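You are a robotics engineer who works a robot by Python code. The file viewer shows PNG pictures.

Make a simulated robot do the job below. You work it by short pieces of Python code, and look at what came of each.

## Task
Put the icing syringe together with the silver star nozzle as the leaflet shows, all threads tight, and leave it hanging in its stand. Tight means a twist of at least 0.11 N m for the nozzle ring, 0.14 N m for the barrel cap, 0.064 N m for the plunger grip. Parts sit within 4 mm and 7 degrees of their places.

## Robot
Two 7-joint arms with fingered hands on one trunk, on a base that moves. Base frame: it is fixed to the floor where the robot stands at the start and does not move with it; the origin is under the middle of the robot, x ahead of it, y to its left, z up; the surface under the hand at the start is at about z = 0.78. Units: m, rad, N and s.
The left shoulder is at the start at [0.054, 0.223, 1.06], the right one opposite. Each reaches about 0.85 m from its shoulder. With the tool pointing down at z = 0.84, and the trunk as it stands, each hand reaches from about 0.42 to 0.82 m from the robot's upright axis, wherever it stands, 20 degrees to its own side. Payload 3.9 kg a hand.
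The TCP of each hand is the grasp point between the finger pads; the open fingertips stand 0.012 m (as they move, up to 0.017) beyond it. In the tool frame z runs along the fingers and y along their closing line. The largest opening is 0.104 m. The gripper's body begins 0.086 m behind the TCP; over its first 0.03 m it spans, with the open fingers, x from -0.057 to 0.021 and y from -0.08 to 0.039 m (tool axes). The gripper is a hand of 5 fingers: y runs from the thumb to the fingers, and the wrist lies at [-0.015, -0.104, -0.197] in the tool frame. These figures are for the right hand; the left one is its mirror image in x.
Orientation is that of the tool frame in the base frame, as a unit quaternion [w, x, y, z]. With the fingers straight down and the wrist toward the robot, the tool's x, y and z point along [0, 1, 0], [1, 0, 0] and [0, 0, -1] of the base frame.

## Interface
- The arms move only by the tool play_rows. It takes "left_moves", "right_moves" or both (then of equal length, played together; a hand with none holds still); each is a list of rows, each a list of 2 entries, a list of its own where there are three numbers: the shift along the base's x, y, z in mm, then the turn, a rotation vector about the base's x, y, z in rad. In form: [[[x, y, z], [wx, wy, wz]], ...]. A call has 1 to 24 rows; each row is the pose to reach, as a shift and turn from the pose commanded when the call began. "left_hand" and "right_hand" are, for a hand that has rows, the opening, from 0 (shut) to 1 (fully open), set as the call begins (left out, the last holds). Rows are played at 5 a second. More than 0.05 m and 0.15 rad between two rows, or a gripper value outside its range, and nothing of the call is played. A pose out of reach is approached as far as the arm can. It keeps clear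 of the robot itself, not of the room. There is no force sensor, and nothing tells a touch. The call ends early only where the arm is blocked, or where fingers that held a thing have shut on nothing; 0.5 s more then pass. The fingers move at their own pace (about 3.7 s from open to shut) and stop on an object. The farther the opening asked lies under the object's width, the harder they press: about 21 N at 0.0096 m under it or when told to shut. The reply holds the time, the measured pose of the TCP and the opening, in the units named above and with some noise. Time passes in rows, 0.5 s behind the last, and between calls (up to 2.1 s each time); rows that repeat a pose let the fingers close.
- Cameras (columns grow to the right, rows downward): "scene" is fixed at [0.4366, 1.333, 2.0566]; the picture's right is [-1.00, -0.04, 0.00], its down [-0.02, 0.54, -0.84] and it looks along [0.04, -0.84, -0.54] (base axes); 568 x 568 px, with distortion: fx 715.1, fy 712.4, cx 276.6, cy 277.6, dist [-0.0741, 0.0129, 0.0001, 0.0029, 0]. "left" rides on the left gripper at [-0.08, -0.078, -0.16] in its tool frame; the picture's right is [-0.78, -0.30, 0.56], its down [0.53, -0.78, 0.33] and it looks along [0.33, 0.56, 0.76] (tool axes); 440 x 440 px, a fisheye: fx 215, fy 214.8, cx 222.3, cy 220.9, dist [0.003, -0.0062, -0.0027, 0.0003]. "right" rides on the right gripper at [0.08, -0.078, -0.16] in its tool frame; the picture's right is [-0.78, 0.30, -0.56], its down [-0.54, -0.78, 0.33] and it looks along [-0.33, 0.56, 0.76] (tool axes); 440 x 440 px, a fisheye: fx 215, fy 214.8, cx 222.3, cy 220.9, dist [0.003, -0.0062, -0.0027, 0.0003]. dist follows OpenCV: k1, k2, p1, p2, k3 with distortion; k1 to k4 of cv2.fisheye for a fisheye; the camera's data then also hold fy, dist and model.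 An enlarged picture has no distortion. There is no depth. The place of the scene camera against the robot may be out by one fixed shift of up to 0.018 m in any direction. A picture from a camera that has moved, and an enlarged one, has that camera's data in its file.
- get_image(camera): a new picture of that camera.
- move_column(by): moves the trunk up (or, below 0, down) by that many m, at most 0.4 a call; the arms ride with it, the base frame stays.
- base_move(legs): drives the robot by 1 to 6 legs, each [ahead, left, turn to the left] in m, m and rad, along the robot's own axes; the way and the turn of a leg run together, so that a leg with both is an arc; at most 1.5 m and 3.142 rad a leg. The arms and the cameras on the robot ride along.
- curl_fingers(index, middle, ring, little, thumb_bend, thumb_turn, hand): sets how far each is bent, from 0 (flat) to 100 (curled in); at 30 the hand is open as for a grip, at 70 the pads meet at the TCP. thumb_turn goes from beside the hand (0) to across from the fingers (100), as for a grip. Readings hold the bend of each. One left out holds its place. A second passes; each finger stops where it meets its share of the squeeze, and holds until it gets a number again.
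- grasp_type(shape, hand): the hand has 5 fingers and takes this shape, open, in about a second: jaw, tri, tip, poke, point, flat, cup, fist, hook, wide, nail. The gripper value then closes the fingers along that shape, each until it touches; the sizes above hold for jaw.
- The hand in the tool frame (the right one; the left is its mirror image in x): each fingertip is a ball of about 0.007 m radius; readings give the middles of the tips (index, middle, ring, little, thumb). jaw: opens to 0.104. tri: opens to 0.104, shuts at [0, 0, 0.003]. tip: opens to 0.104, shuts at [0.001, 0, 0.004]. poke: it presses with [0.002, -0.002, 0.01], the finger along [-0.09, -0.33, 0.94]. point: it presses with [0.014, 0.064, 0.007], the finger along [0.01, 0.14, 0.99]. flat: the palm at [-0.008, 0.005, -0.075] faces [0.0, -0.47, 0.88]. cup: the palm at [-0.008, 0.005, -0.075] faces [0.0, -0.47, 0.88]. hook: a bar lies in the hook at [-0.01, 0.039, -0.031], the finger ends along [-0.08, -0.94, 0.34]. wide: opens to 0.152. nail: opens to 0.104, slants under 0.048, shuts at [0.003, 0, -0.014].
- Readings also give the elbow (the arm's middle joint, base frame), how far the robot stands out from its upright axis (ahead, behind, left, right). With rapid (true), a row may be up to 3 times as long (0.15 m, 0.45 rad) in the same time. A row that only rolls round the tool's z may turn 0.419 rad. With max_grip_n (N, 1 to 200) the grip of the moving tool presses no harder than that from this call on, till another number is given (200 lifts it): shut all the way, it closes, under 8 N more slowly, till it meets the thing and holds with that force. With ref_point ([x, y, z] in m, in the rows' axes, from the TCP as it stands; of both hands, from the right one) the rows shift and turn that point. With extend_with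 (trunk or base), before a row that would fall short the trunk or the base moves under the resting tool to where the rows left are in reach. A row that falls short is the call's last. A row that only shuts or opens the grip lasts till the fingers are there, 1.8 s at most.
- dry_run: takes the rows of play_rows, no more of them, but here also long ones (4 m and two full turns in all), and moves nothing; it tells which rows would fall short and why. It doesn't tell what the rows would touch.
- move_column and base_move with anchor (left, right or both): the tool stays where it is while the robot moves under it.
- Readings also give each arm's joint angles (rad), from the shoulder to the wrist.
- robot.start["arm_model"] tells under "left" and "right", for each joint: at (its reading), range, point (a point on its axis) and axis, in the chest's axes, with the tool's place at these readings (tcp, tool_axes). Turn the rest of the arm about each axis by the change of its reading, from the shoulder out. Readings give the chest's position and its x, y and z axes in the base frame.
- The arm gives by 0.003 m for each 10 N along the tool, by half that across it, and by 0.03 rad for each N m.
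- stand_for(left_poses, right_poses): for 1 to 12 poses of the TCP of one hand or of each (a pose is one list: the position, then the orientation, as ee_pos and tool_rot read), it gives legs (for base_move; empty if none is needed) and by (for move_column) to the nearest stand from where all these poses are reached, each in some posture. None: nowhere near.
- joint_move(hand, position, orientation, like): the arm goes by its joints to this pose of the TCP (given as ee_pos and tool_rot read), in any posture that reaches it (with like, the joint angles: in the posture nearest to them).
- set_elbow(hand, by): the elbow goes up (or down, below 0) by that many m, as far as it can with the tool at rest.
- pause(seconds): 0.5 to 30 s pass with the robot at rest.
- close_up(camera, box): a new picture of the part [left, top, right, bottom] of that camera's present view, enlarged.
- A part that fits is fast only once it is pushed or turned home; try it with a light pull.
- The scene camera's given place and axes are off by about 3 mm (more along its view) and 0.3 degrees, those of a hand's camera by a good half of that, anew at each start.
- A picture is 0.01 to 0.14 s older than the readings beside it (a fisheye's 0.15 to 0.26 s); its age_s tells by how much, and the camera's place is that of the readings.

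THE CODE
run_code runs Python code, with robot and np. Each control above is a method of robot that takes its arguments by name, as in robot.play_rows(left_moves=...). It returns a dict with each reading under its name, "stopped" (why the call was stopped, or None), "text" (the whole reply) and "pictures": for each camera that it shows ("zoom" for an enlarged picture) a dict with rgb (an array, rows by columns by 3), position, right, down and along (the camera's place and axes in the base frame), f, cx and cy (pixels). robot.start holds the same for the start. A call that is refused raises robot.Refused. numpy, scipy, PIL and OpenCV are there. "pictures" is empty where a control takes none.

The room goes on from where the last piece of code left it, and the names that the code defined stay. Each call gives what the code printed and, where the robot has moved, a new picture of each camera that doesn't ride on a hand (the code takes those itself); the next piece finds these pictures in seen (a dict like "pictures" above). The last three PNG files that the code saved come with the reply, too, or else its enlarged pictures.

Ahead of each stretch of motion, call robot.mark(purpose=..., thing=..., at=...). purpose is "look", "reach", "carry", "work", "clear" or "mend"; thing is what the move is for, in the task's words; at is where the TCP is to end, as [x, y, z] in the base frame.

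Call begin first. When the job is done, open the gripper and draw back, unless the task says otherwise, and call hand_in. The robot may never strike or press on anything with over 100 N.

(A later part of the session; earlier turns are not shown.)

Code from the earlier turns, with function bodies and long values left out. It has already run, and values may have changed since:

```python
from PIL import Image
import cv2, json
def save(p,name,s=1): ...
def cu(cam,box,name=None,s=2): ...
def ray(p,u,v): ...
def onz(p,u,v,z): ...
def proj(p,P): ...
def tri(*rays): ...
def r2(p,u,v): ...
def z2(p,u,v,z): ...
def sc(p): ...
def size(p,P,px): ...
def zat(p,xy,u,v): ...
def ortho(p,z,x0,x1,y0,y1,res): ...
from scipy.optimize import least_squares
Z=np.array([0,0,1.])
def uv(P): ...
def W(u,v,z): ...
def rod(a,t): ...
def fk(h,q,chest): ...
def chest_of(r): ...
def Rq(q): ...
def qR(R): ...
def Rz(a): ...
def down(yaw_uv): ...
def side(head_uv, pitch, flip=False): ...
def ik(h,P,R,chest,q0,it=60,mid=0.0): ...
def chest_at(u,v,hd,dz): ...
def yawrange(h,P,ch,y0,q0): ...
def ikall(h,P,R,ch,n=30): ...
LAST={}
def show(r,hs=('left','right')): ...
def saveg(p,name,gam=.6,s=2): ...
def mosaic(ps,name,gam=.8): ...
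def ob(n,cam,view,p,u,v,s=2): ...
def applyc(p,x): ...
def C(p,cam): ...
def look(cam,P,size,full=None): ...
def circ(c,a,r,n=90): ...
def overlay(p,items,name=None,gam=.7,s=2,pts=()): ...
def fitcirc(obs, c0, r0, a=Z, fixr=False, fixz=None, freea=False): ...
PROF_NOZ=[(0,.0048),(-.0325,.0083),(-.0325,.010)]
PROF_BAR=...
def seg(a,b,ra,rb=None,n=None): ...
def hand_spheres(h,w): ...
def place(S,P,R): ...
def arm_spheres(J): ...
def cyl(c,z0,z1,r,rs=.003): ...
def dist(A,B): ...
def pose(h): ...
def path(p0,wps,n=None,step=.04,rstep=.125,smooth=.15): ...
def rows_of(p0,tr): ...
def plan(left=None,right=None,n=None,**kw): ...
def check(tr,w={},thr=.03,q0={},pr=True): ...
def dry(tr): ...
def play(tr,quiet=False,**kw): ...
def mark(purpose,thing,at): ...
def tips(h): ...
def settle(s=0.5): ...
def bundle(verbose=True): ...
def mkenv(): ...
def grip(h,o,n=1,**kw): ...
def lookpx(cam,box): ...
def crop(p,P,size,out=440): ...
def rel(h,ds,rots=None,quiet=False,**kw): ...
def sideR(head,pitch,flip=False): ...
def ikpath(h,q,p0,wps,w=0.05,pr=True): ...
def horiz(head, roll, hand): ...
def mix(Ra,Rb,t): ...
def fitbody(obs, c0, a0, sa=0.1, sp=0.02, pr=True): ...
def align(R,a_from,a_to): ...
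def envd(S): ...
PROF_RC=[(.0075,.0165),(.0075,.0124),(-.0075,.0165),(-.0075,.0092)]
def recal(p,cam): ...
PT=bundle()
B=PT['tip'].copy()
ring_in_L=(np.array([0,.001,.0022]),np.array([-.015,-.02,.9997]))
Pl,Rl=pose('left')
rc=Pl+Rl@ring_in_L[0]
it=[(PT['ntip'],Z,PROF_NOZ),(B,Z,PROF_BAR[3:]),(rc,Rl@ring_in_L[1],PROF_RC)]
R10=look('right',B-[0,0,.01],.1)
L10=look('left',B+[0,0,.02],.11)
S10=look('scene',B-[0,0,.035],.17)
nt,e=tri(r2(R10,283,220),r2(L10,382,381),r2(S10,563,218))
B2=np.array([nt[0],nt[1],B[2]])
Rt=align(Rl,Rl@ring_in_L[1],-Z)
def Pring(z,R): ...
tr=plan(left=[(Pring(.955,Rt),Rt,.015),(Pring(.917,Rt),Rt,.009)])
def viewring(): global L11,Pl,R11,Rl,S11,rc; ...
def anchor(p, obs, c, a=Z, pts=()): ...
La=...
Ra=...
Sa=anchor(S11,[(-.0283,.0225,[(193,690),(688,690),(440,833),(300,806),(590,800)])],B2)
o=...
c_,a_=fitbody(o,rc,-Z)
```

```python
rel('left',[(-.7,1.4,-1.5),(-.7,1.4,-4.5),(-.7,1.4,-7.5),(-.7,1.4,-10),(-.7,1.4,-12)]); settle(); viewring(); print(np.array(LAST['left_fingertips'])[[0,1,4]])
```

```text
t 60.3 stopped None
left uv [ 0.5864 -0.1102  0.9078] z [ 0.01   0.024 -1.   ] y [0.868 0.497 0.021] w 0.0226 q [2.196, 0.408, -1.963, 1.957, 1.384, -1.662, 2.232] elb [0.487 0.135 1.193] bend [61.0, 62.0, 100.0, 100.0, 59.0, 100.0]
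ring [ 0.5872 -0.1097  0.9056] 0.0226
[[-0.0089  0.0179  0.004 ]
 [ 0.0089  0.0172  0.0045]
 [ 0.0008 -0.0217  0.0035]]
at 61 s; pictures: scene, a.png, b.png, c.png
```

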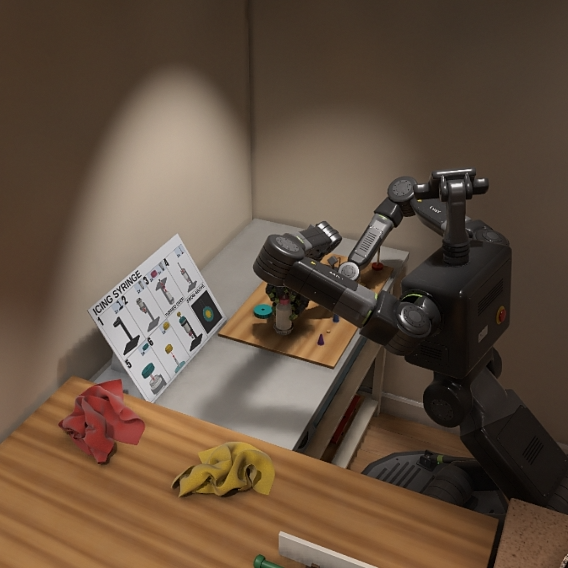

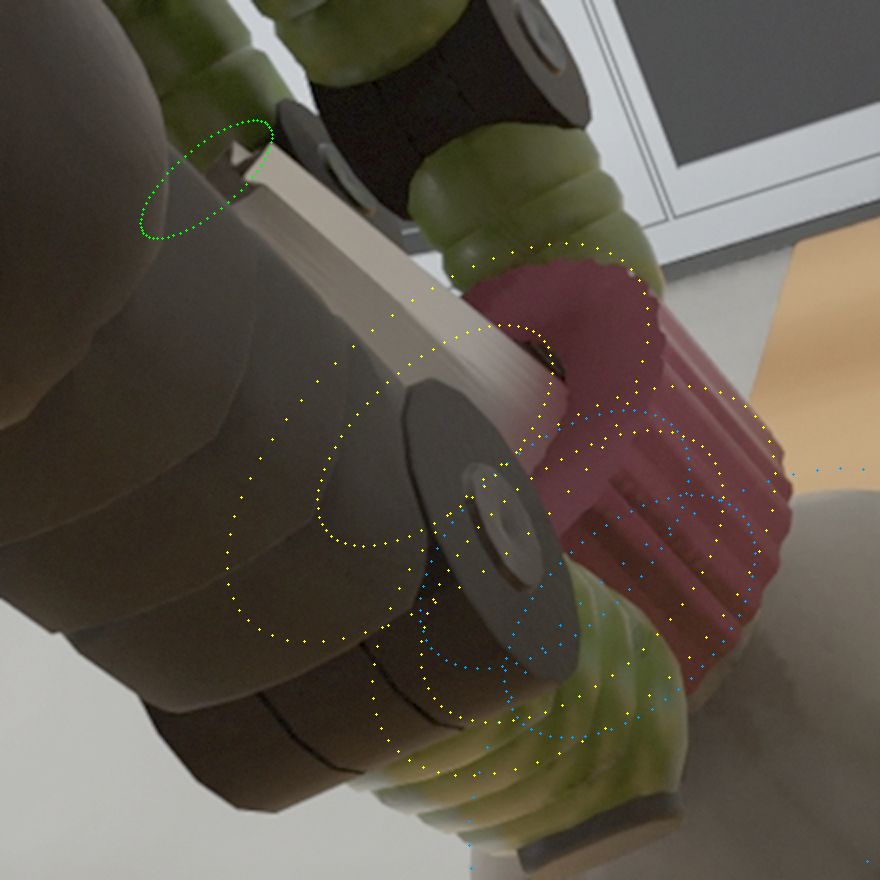

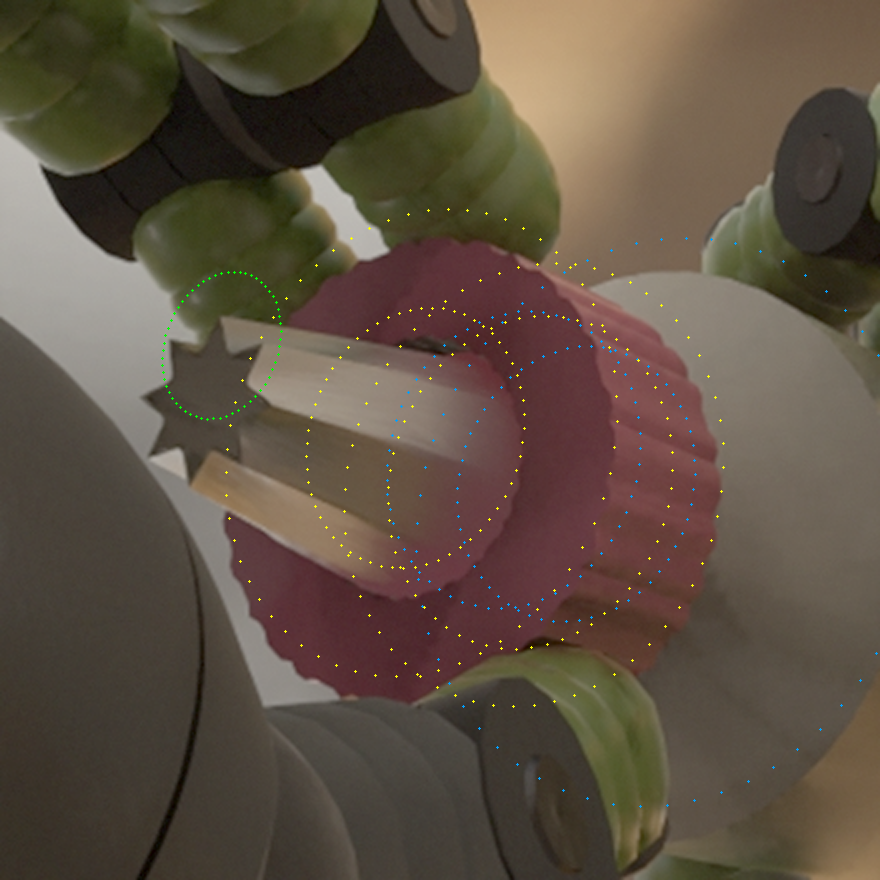

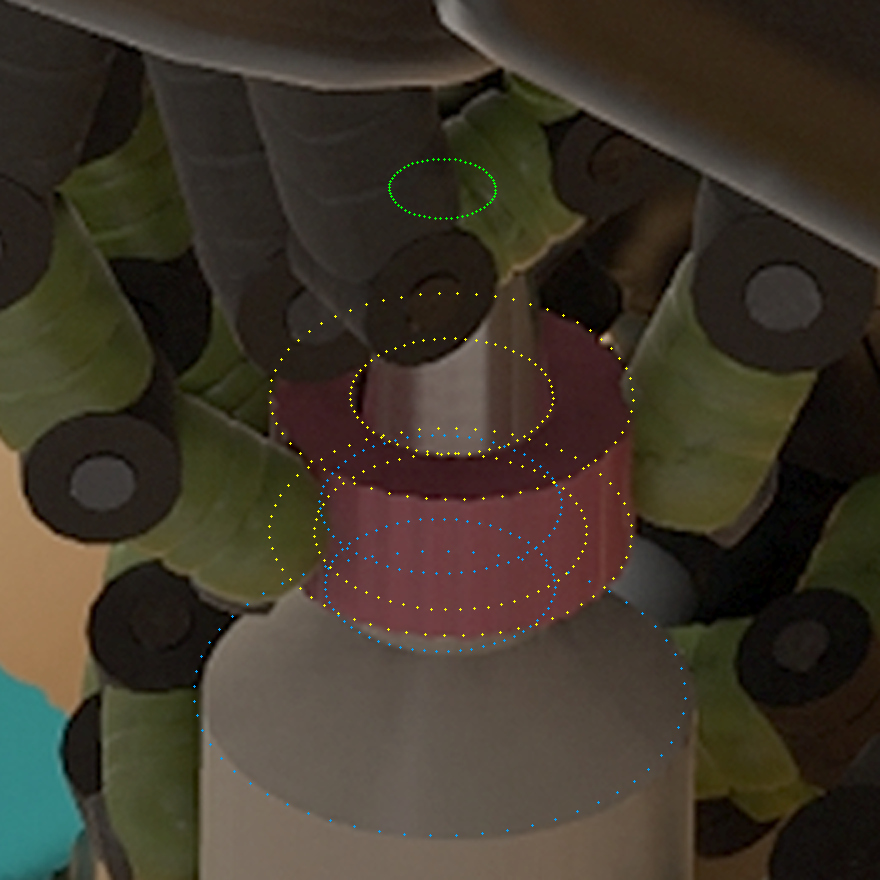

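```python
def camtool(p,h):
    P,R=pose(h); r=p.get('raw',p); return ((r['position']-P)@R*1e3).round(1),(np.array(r['along'])@R).round(4)
print(camtool(L11,'left'),camtool(R11,'right'))
LBOX=[192,225,272,305]
def handpic(h): 
    P,R=pose(h); f=robot.get_image(camera=h)['pictures'][h]
    if h not in HB: c=proj(f,P+R[:,2]*.003)[0]; HB[h]=[round(c[0]-42),round(c[1]-42),round(c[0]+42),round(c[1]+42)]
    return lookpx(h,HB[h])
HB={}; h0=handpic('left'); s0=S11; r0=R11
rel('left',[(.4,0,-1.2),(.6,0,-2.5)]); settle(); viewring(); h1=handpic('left'); print(np.array(LAST['left_fingertips'])[[0,1,4]]); print(camtool(L11,'left'),camtool(R11,'right'))
def duo(a,b,name,s=2):
    g=lambda p: (255*(cv2.cvtColor(np.asarray(p['rgb']).astype(np.uint8),cv2.COLOR_RGB2GRAY)/255.)**.6).astype(np.uint8)
    Image.fromarray(cv2.resize(np.dstack([g(a),g(b),g(b)]),None,fx=s,fy=s,interpolation=cv2.INTER_CUBIC)).save(name)
duo(h0,h1,'b.png'); duo(s0,S11,'c.png')
```

```text
(array([ -78.1,  -77.3, -160.2]), array([0.3354, 0.5553, 0.7609])) (array([  81.7,  -76.8, -161.8]), array([-0.3336,  0.5538,  0.7628]))
t 61.6 stopped None
left uv [ 0.5873 -0.1093  0.9086] z [ 0.01   0.024 -1.   ] y [0.868 0.497 0.021] w 0.0226 q [2.192, 0.408, -1.965, 1.953, 1.382, -1.66, 2.229] elb [0.487 0.135 1.193] bend [61.0, 62.0, 100.0, 100.0, 59.0, 100.0]
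ring [ 0.5881 -0.1086  0.9064] 0.0226
[[-0.0089  0.0179  0.004 ]
 [ 0.0089  0.0172  0.0045]
 [ 0.0008 -0.0217  0.0035]]
(array([ -79.7,  -79.2, -160.7]), array([0.3332, 0.5564, 0.7611])) (array([  81.4,  -77. , -161.9]), array([-0.3328,  0.5545,  0.7628]))
at 62 s; pictures: scene, a.png, b.png, c.png
```

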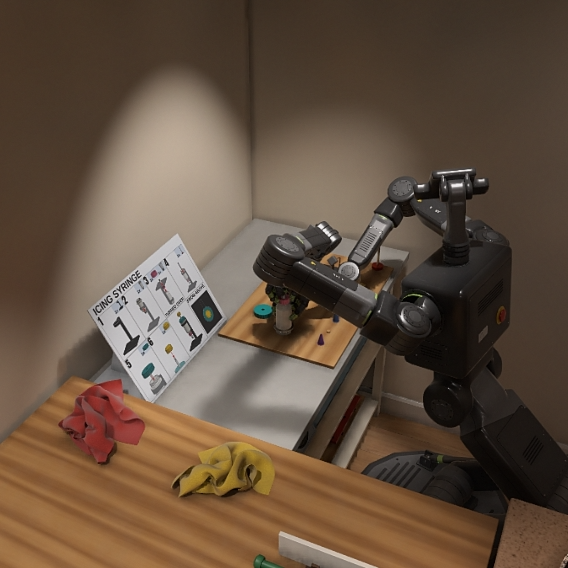

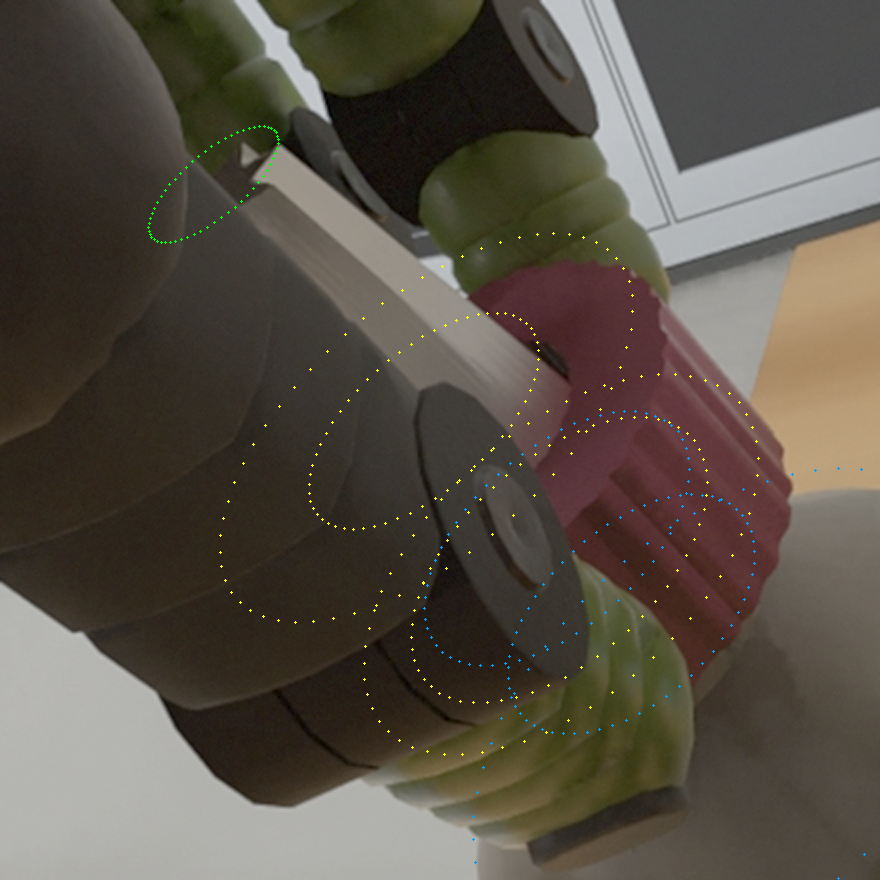

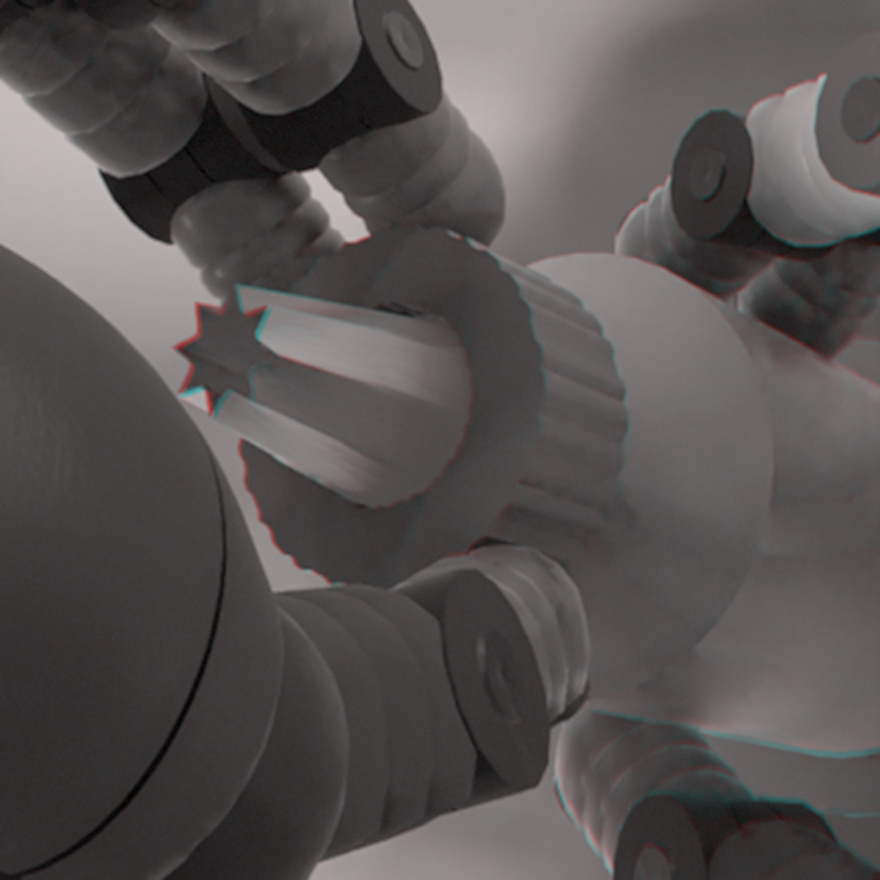

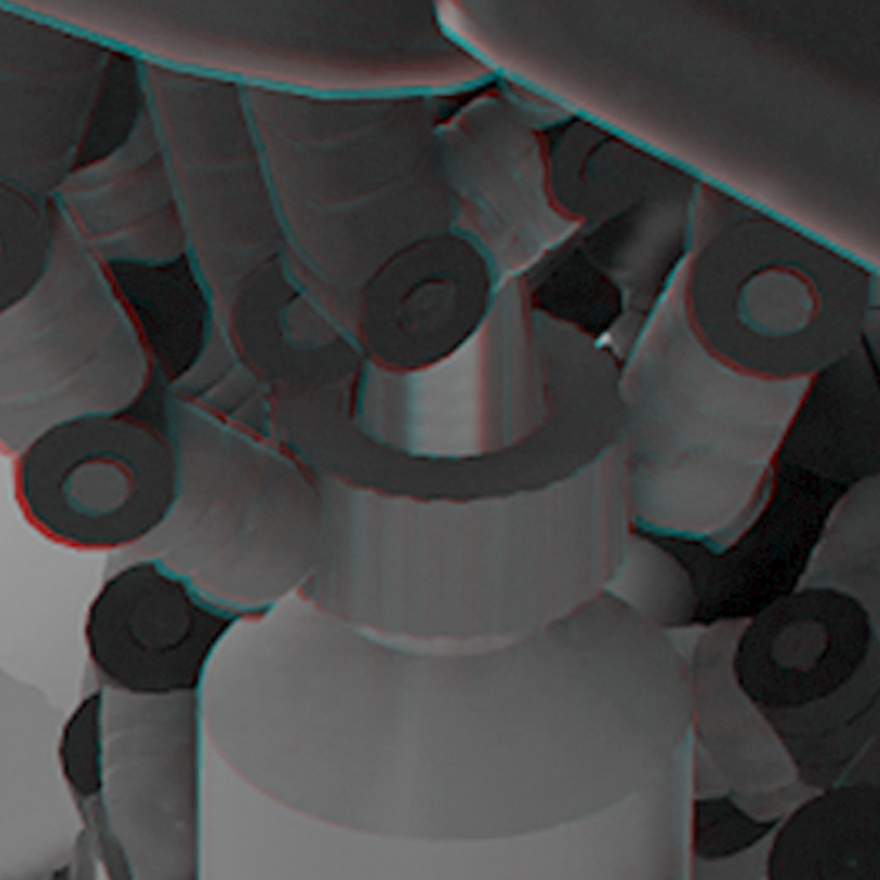

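```python
def turnpath(h,ang,dz=0,n=None,c=None):
    P,R=pose(h); c=P if c is None else c; n=n or int(np.ceil(abs(np.radians(ang))/.135)); s=np.arange(1,n+1)/n; s=s-0.08*np.sin(2*np.pi*s)/(2*np.pi)
    return {h:[(c+Rz(np.radians(ang)*t)@(P-c)+Z*dz*t,Rz(np.radians(ang)*t)@R) for t in s]}
tr=turnpath('left',-180); check(tr,{'left':.028,'right':.04}); check(tr,{'left':.05,'right':.04}); dry(tr);
```

```text
rows 24 ikerr 0.0000 {('left', 'barrel'): (0.0011, 23), ('left', 'nozzle'): (0.0051, 19), 'LR': (0.0154, 13)} {'left': [1.68, 0.55, -1.37, 1.33, 2.17, -1.72, -1.51]}
rows 24 ikerr 0.0000 {('left', 'barrel'): (0.012, 23), ('left', 'nozzle'): (0.0122, 14), 'LR': (0.0097, 13)} {'left': [1.68, 0.55, -1.37, 1.33, 2.17, -1.72, -1.51]}
every row is in reach
left fingertips at the last pose, as now bent (base frame): [[0.484, -0.316, 0.903], [0.487, -0.334, 0.903], [0.512, -0.345, 0.973], [0.516, -0.357, 0.978], [0.525, -0.319, 0.903]]
at 62 s; pictures: scene
```

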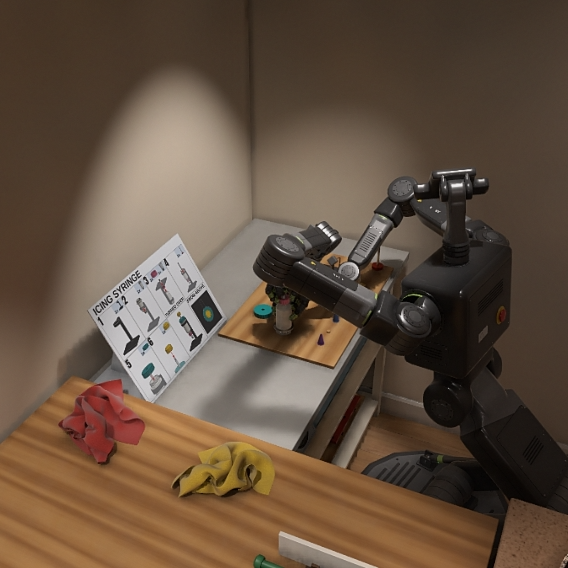

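```python
mark('work','nozzle ring',pose('left')[0])
h0=h1; s0=S11; r0=handpic('right')
play(tr); settle(); show(LAST,('right',)); viewring(); h1=handpic('left'); print(np.array(LAST['left_fingertips'])[[0,1,4]],np.array(LAST['right_fingertips'])[[0,1,4]])
def pair(a,b,name,gam=.6):
    Image.fromarray(np.hstack([cv2.resize((255*(p['rgb']/255.)**gam).astype(np.uint8),(660,660),interpolation=cv2.INTER_CUBIC) for p in (a,b)])).save(name)
pair(h0,h1,'b.png'); pair(s0,S11,'c.png')
```

```text
t 67.5 stopped None
left uv [ 0.5853 -0.1103  0.9071] z [-0.012 -0.028 -1.   ] y [-0.867 -0.498  0.024] w 0.0231 q [1.834, 0.572, -1.618, 1.337, 2.328, -1.604, -1.593] elb [0.508 0.179 1.095] bend [61.0, 61.0, 100.0, 100.0, 59.0, 100.0]
 err mm [-1.9 -1.1 -1.5] mrad [-4.  1.  1.]
t 68.0 stopped None
right uv [ 0.5875 -0.1123  0.8496] z [ 0.157  0.892 -0.423] y [ 0.985 -0.174 -0.003] w 0.0367 q [1.862, 0.353, -2.21, 1.904, 2.765, 0.572, 0.307] elb [ 0.359 -0.509  1.092] bend [56.0, 57.0, 100.0, 100.0, 55.0, 100.0]
ring [ 0.5847 -0.111   0.9049] 0.0231
[[-0.0089  0.0179  0.004 ]
 [ 0.0089  0.0172  0.0045]
 [ 0.0008 -0.0217  0.0035]] [[ 0.0088  0.0244  0.0037]
 [-0.0088  0.0248  0.0041]
 [ 0.0013 -0.0294  0.0031]]
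at 68 s; pictures: scene, a.png, b.png, c.png
```

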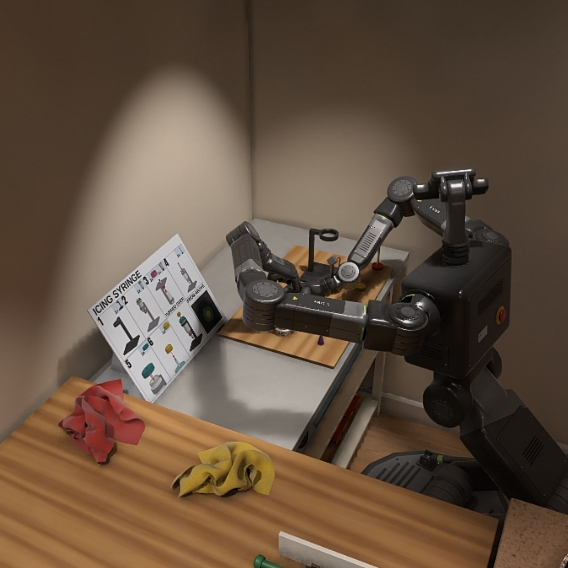

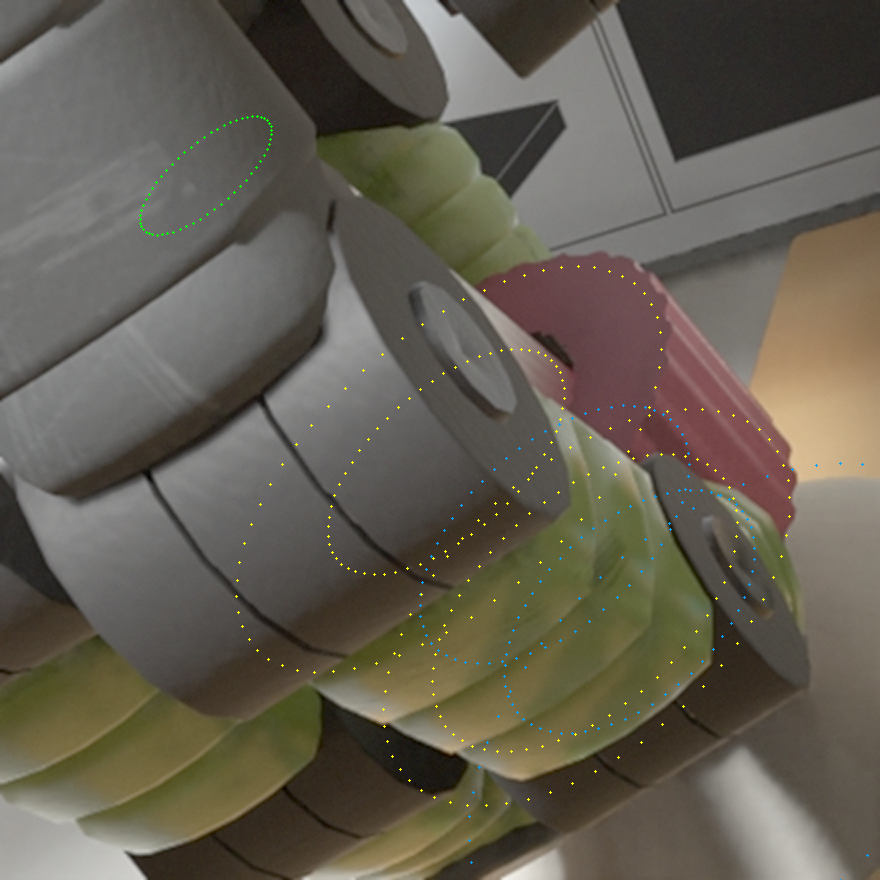

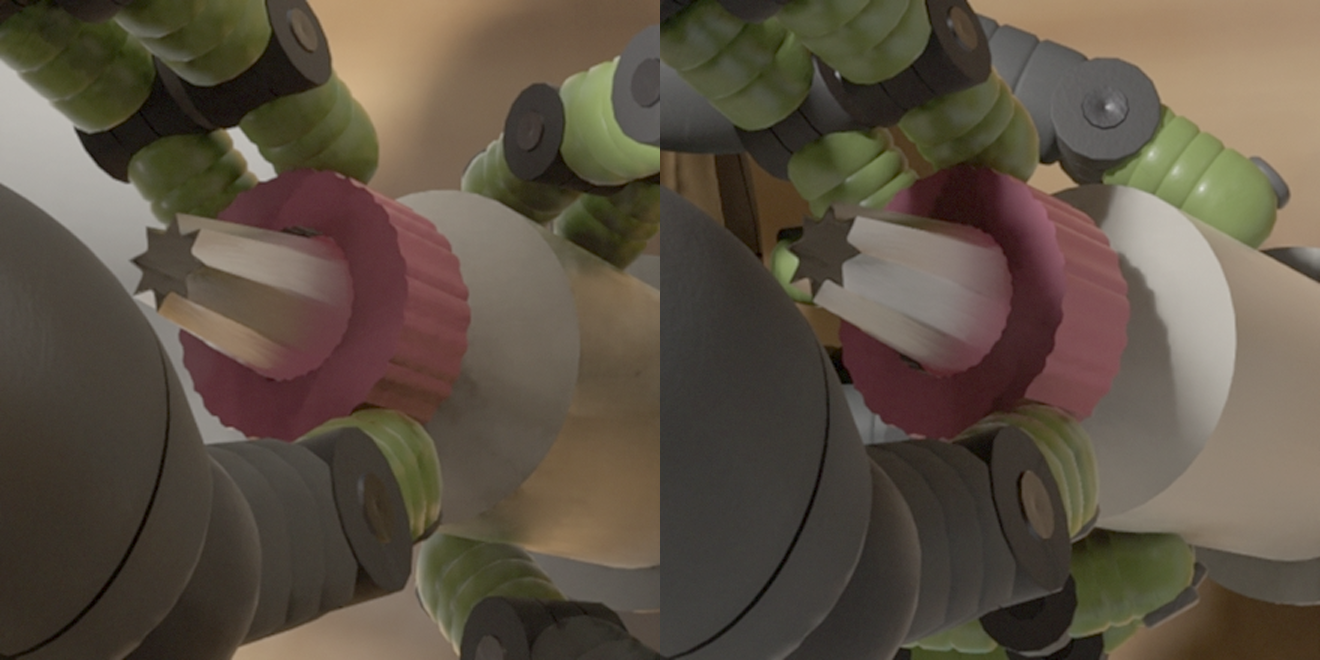

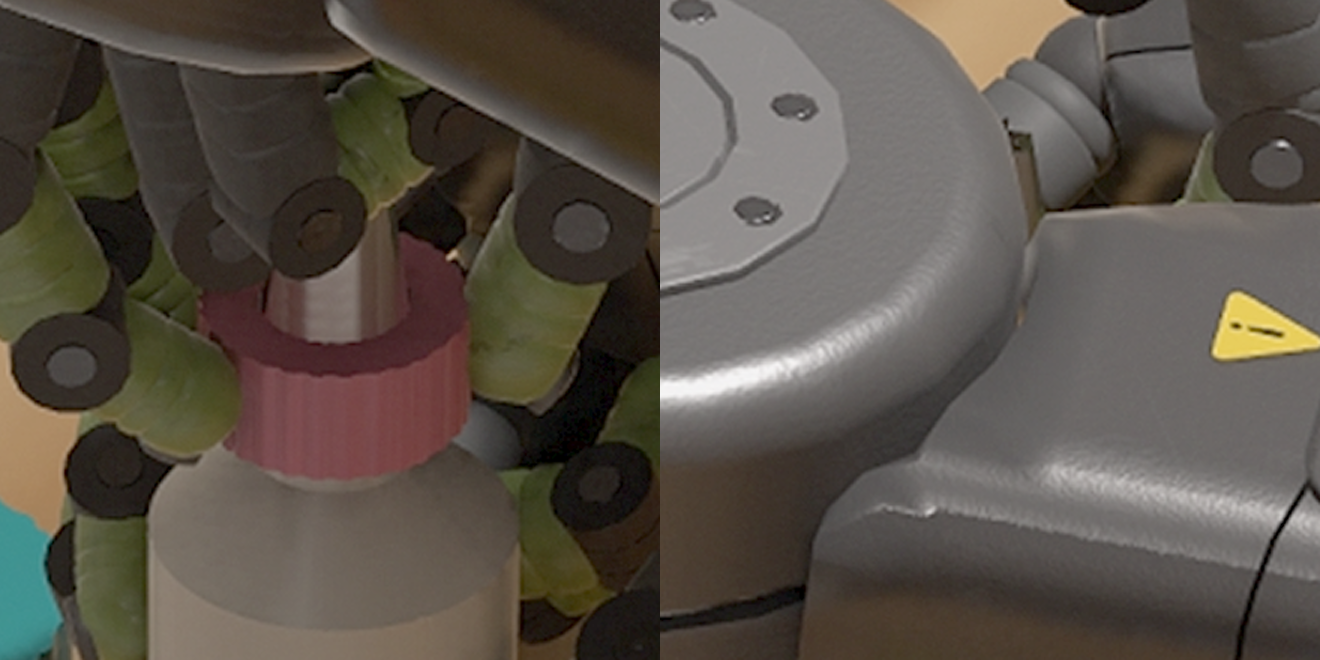

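```python
def yaw_of(h): y=uv(pose(h)[1][:,1]); return np.degrees(np.arctan2(y[1],y[0]))
def turnback(h,ang,o,dxyz,n=None,nopen=4):
    P,R=pose(h); R1=align(R,R[:,2],-Z); P1=P+dxyz; n=n or int(np.ceil(abs(np.radians(ang))/.27))
    tr=[(P+[0,0,dxyz[2]*.8],R)]*2+[(P+[0,0,dxyz[2]],R)]*(nopen-3)+[(P1,R1)]
    s=np.arange(1,n+1)/n; s=s-0.3*np.sin(2*np.pi*s)/(2*np.pi)
    tr+=[(P1,Rz(np.radians(ang)*t)@R1) for t in s]
    return play({h:tr},**{h+'_hand':o})
turnback('left',180,0.42,W(0,0,.0028)); settle(); viewring(); pair(s0,S11,'c.png'); h2=handpic('left'); pair(h0,h2,'b.png')
```

```text
t 71.8 stopped None
left uv [ 0.588  -0.1098  0.9101] z [-0.01  -0.003 -1.   ] y [ 0.866  0.5   -0.01 ] w 0.0434 q [2.229, 0.417, -1.998, 1.955, 1.417, -1.604, 2.227] elb [0.485 0.141 1.204] bend [53.0, 53.0, 95.0, 97.0, 53.0, 100.0]
 err mm [2.3 0.6 0.2] mrad [-3. 10.  4.]
ring [ 0.5888 -0.1099  0.9078] 0.0434
at 72 s; pictures: scene, a.png, c.png, b.png
```

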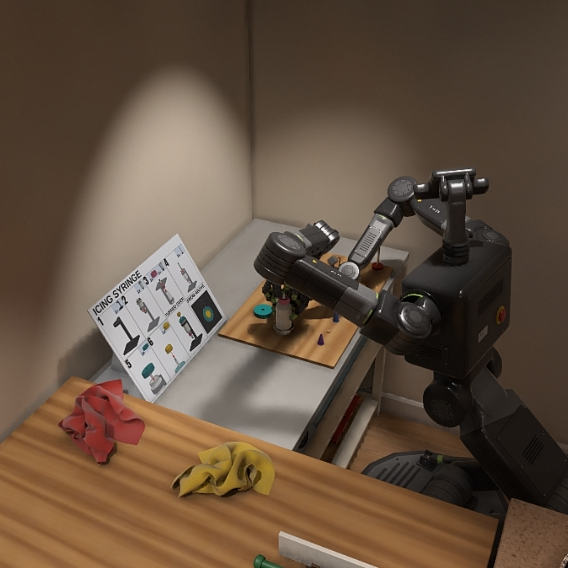

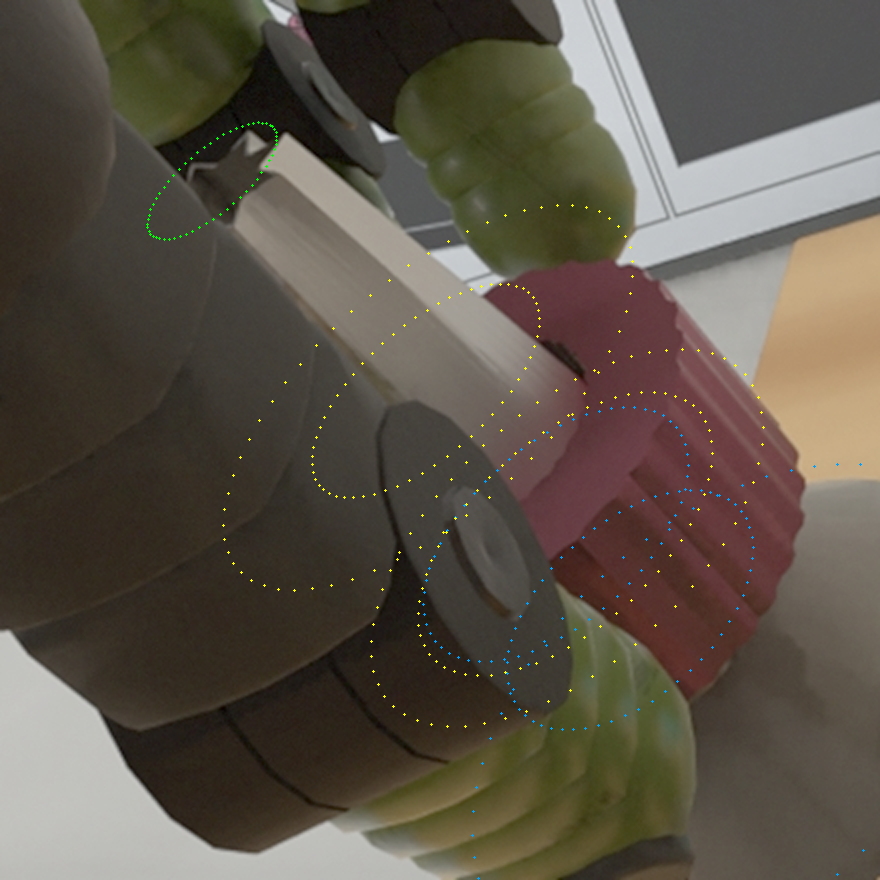

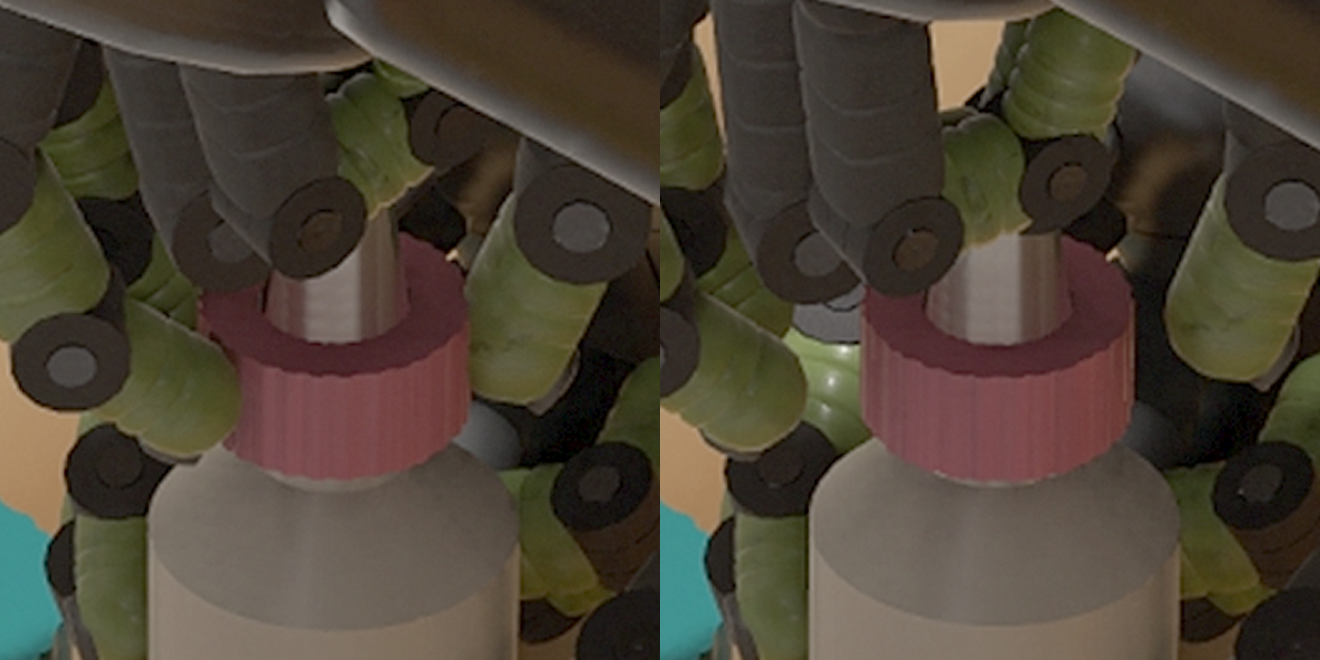

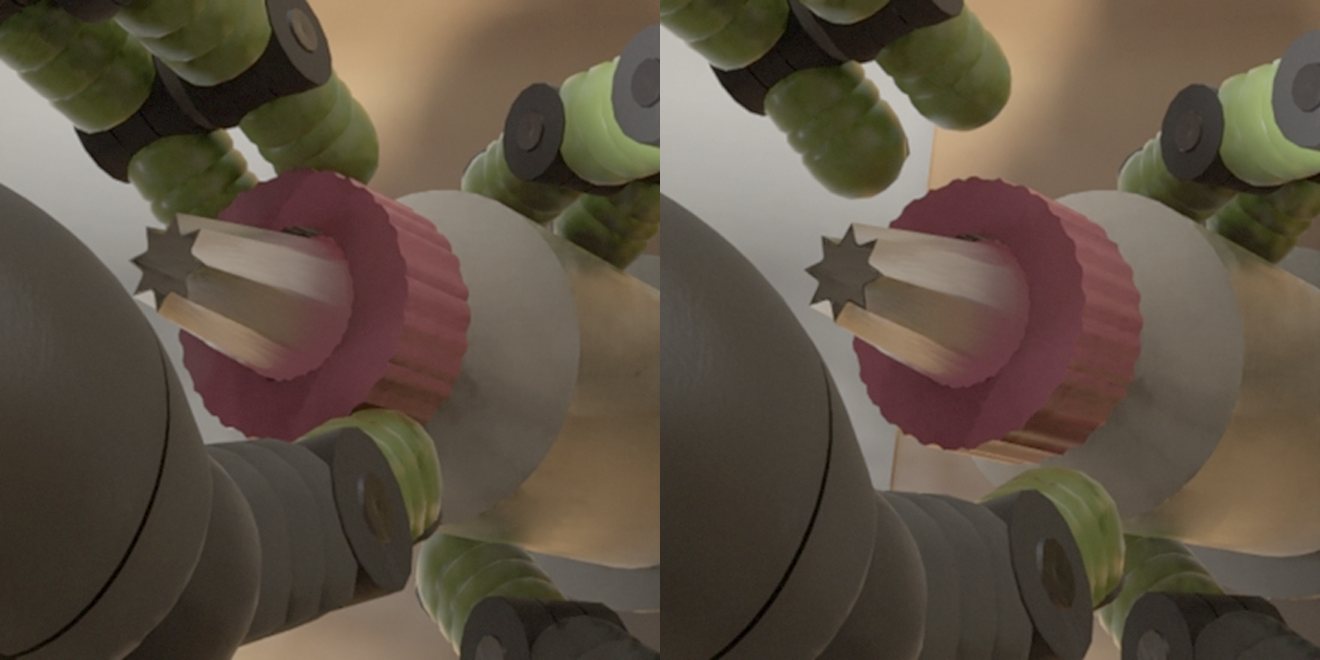

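```python
rel('left',[(-.3,0,-2)]*6,left_hand=0,max_grip_n=14); settle(); h0=handpic('left'); r0=handpic('right'); t0_=np.array(LAST['left_fingertips'])[[0,1,4]]; print(t0_)
tr=turnpath('left',-180,dz=-.0013,n=18)
play(tr); settle(); show(LAST,('right',)); h1=handpic('left'); r1=handpic('right'); print(np.array(LAST['left_fingertips'])[[0,1,4]],np.array(LAST['right_fingertips'])[[0,1,4]])
pair(h0,h1,'a.png'); duo(h0,h1,'b.png'); pair(r0,r1,'c.png')
```

```text
t 74.0 stopped None
left uv [ 0.586  -0.1106  0.9073] z [-0.01  -0.003 -1.   ] y [ 0.869  0.495 -0.01 ] w 0.0261 q [2.224, 0.415, -2.0, 1.957, 1.412, -1.6, 2.229] elb [0.484 0.137 1.203] bend [61.0, 62.0, 99.0, 100.0, 59.0, 100.0]
[[-0.0088  0.0185  0.0033]
 [ 0.0076  0.0177  0.0036]
 [ 0.0006 -0.0226  0.0032]]
t 78.7 stopped None
left uv [ 0.5854 -0.1111  0.9068] z [ 0.001 -0.003 -1.   ] y [-0.869 -0.496  0.   ] w 0.0231 q [1.85, 0.56, -1.634, 1.342, 2.318, -1.607, -1.578] elb [0.506 0.178 1.092] bend [61.0, 61.0, 100.0, 100.0, 61.0, 100.0]
 err mm [-0.7 -0.4  0.8] mrad [-7. 11. -3.]
t 79.2 stopped None
right uv [ 0.5873 -0.1133  0.8497] z [ 0.156  0.893 -0.421] y [ 0.985 -0.174 -0.003] w 0.0367 q [1.868, 0.353, -2.21, 1.908, 2.766, 0.574, 0.305] elb [ 0.359 -0.509  1.092] bend [56.0, 57.0, 100.0, 100.0, 55.0, 100.0]
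[[-0.0088  0.0185  0.0033]
 [ 0.0089  0.0184  0.0037]
 [ 0.0009 -0.0208  0.0028]] [[ 0.0086  0.024   0.0043]
 [-0.0088  0.0248  0.0041]
 [ 0.0005 -0.0293  0.0042]]
at 79 s; pictures: scene, a.png, b.png, c.png
```

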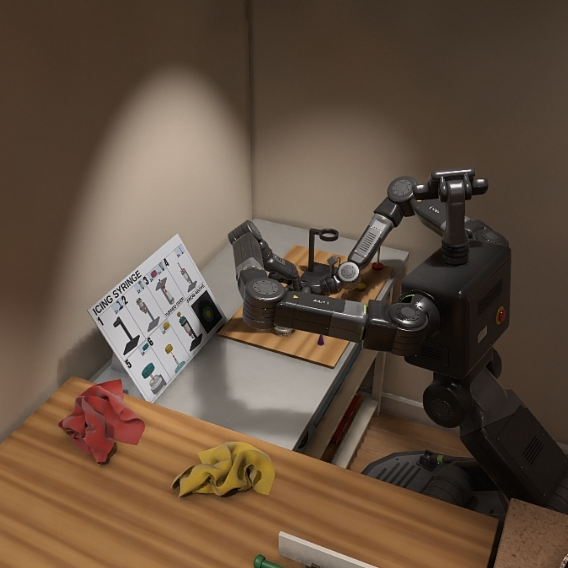

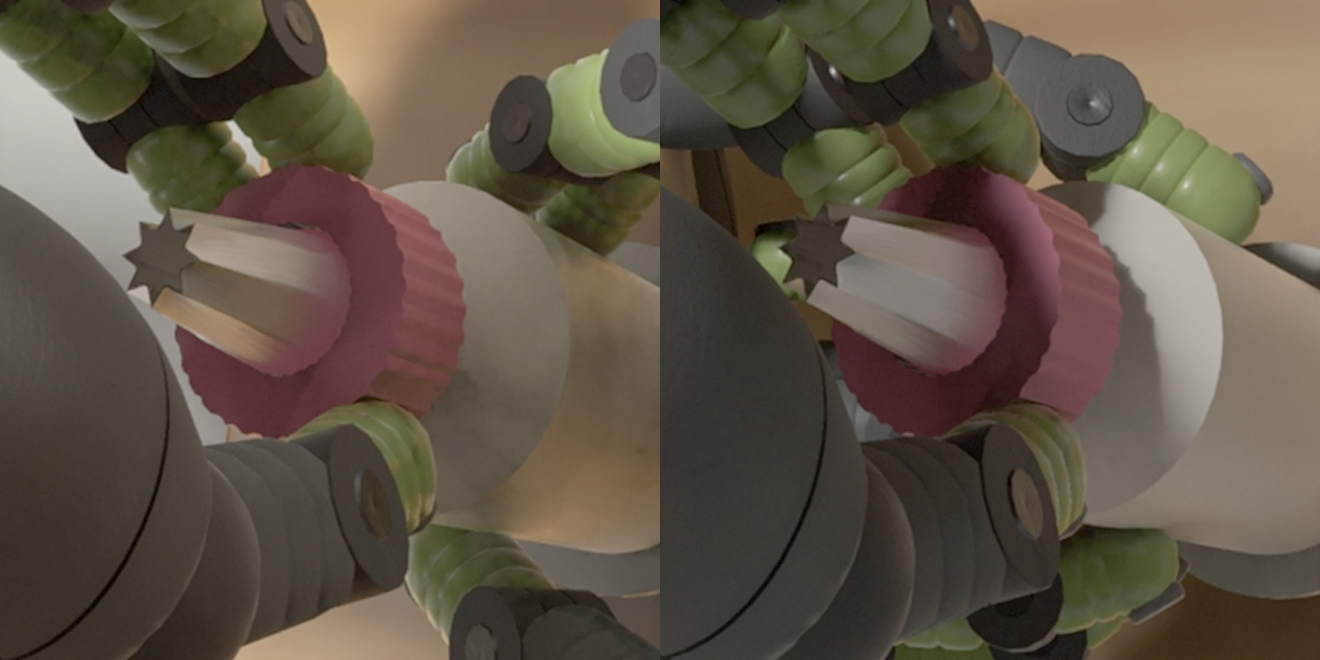

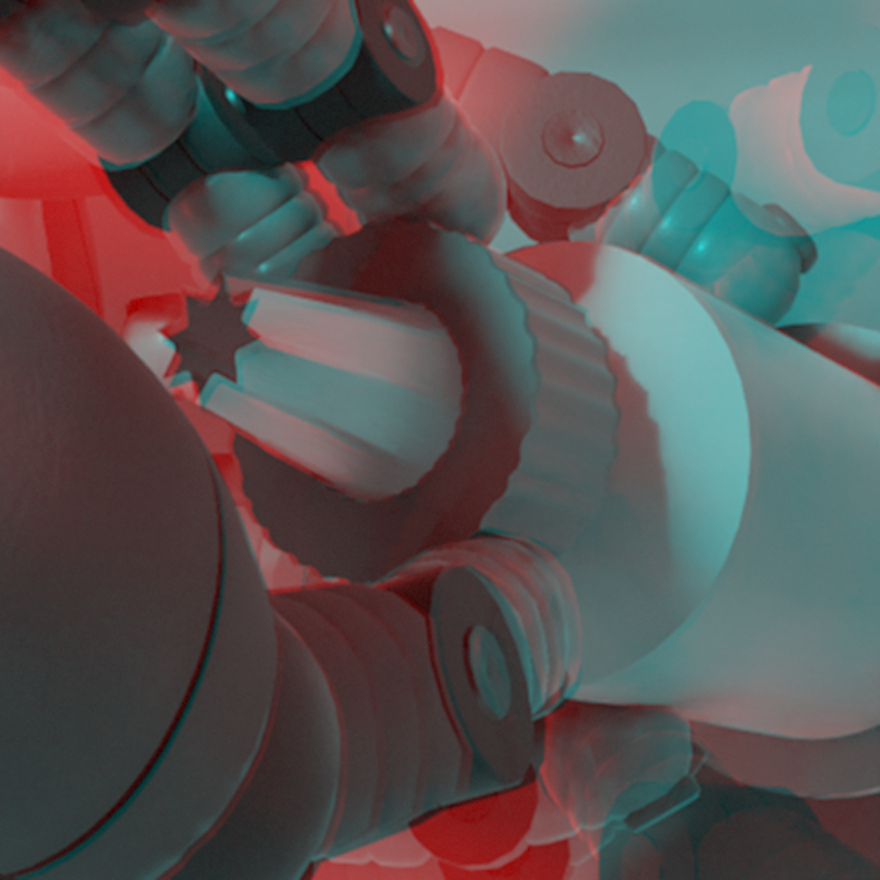

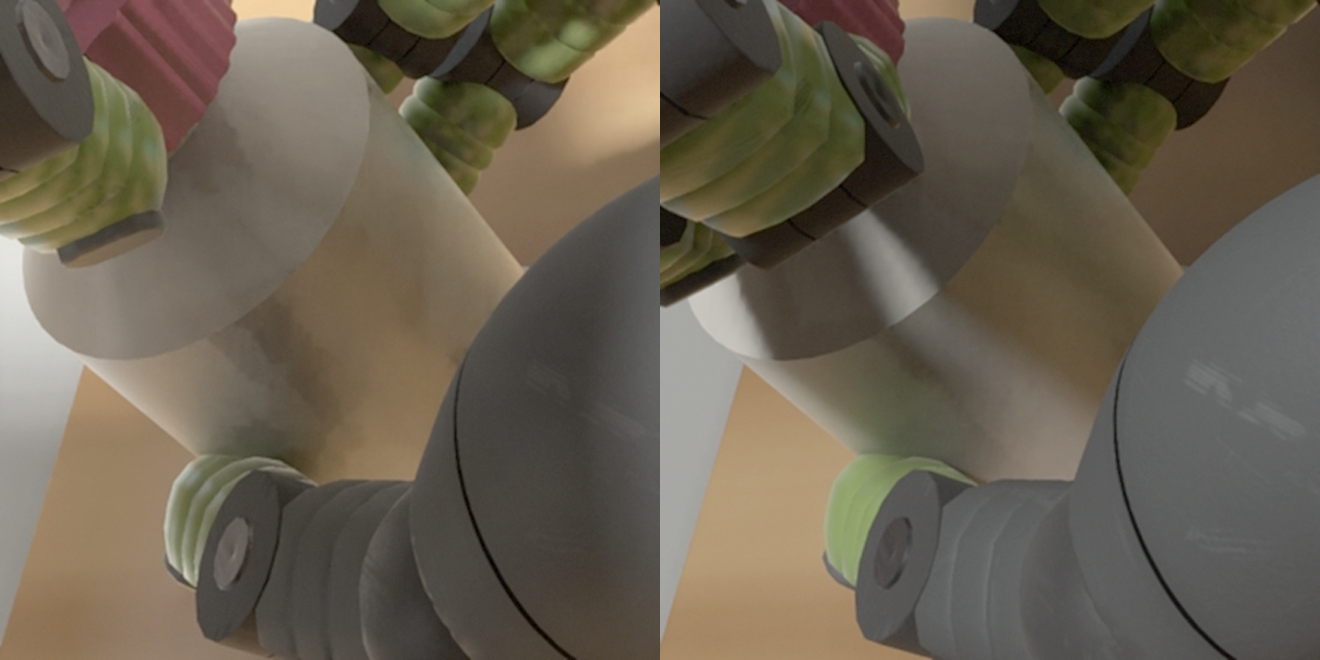

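```python
turnback('left',180,0.42,W(0,0,.0005)); settle(); s1=S11; viewring(); pair(s1,S11,'c.png')
rel('left',[(0,0,-.8)]*6,left_hand=0,max_grip_n=14); settle(); h0=handpic('left'); r0=handpic('right'); print(np.array(LAST['left_fingertips'])[[0,1,4]])
tr=turnpath('left',-160,dz=-.001,n=18)
play(tr); settle(); show(LAST,('right',)); h1=handpic('left'); r1=handpic('right'); print(np.array(LAST['left_fingertips'])[[0,1,4]],np.array(LAST['right_fingertips'])[[0,1,4]])
pair(h0,h1,'a.png'); pair(r0,r1,'b.png')
```

```text
t 83.9 stopped None
left uv [ 0.5873 -0.1109  0.906 ] z [-0.008 -0.01  -1.   ] y [ 0.869  0.495 -0.012] w 0.043 q [2.21, 0.426, -1.977, 1.965, 1.398, -1.618, 2.232] elb [0.486 0.142 1.197] bend [53.0, 53.0, 95.0, 96.0, 53.0, 100.0]
 err mm [ 1.8  0.2 -1.3] mrad [-10.   8.  -3.]
ring [ 0.5881 -0.1101  0.9036] 0.043
t 87.0 stopped None
left uv [ 0.5873 -0.1104  0.9055] z [-0.007 -0.008 -1.   ] y [ 0.871  0.491 -0.01 ] w 0.0245 q [2.21, 0.428, -1.977, 1.965, 1.396, -1.616, 2.227] elb [0.486 0.145 1.195] bend [61.0, 62.0, 100.0, 100.0, 59.0, 100.0]
[[-0.0095  0.0187  0.0041]
 [ 0.0092  0.0179  0.0039]
 [-0.0012 -0.0214  0.0033]]
t 91.5 stopped None
left uv [ 0.5852 -0.1107  0.9045] z [-0.002  0.    -1.   ] y [-0.65  -0.76   0.001] w 0.0248 q [1.869, 0.674, -1.653, 1.487, 2.293, -1.377, -1.279] elb [0.497 0.211 1.094] bend [61.0, 62.0, 100.0, 100.0, 59.0, 100.0]
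 err mm [-2.3  0.6 -0.6] mrad [-10.   6.   2.]
t 92.0 stopped None
right uv [ 0.5872 -0.1131  0.8496] z [ 0.155  0.894 -0.421] y [ 0.985 -0.172 -0.002] w 0.0363 q [1.871, 0.353, -2.21, 1.911, 2.77, 0.576, 0.304] elb [ 0.359 -0.51   1.094] bend [57.0, 57.0, 100.0, 100.0, 55.0, 100.0]
[[-0.0095  0.0187  0.0041]
 [ 0.0092  0.0179  0.0039]
 [ 0.0012 -0.0215  0.0027]] [[ 0.0086  0.024   0.0043]
 [-0.0088  0.0248  0.0041]
 [ 0.0005 -0.0293  0.0042]]
at 92 s; pictures: scene, c.png, a.png, b.png
```

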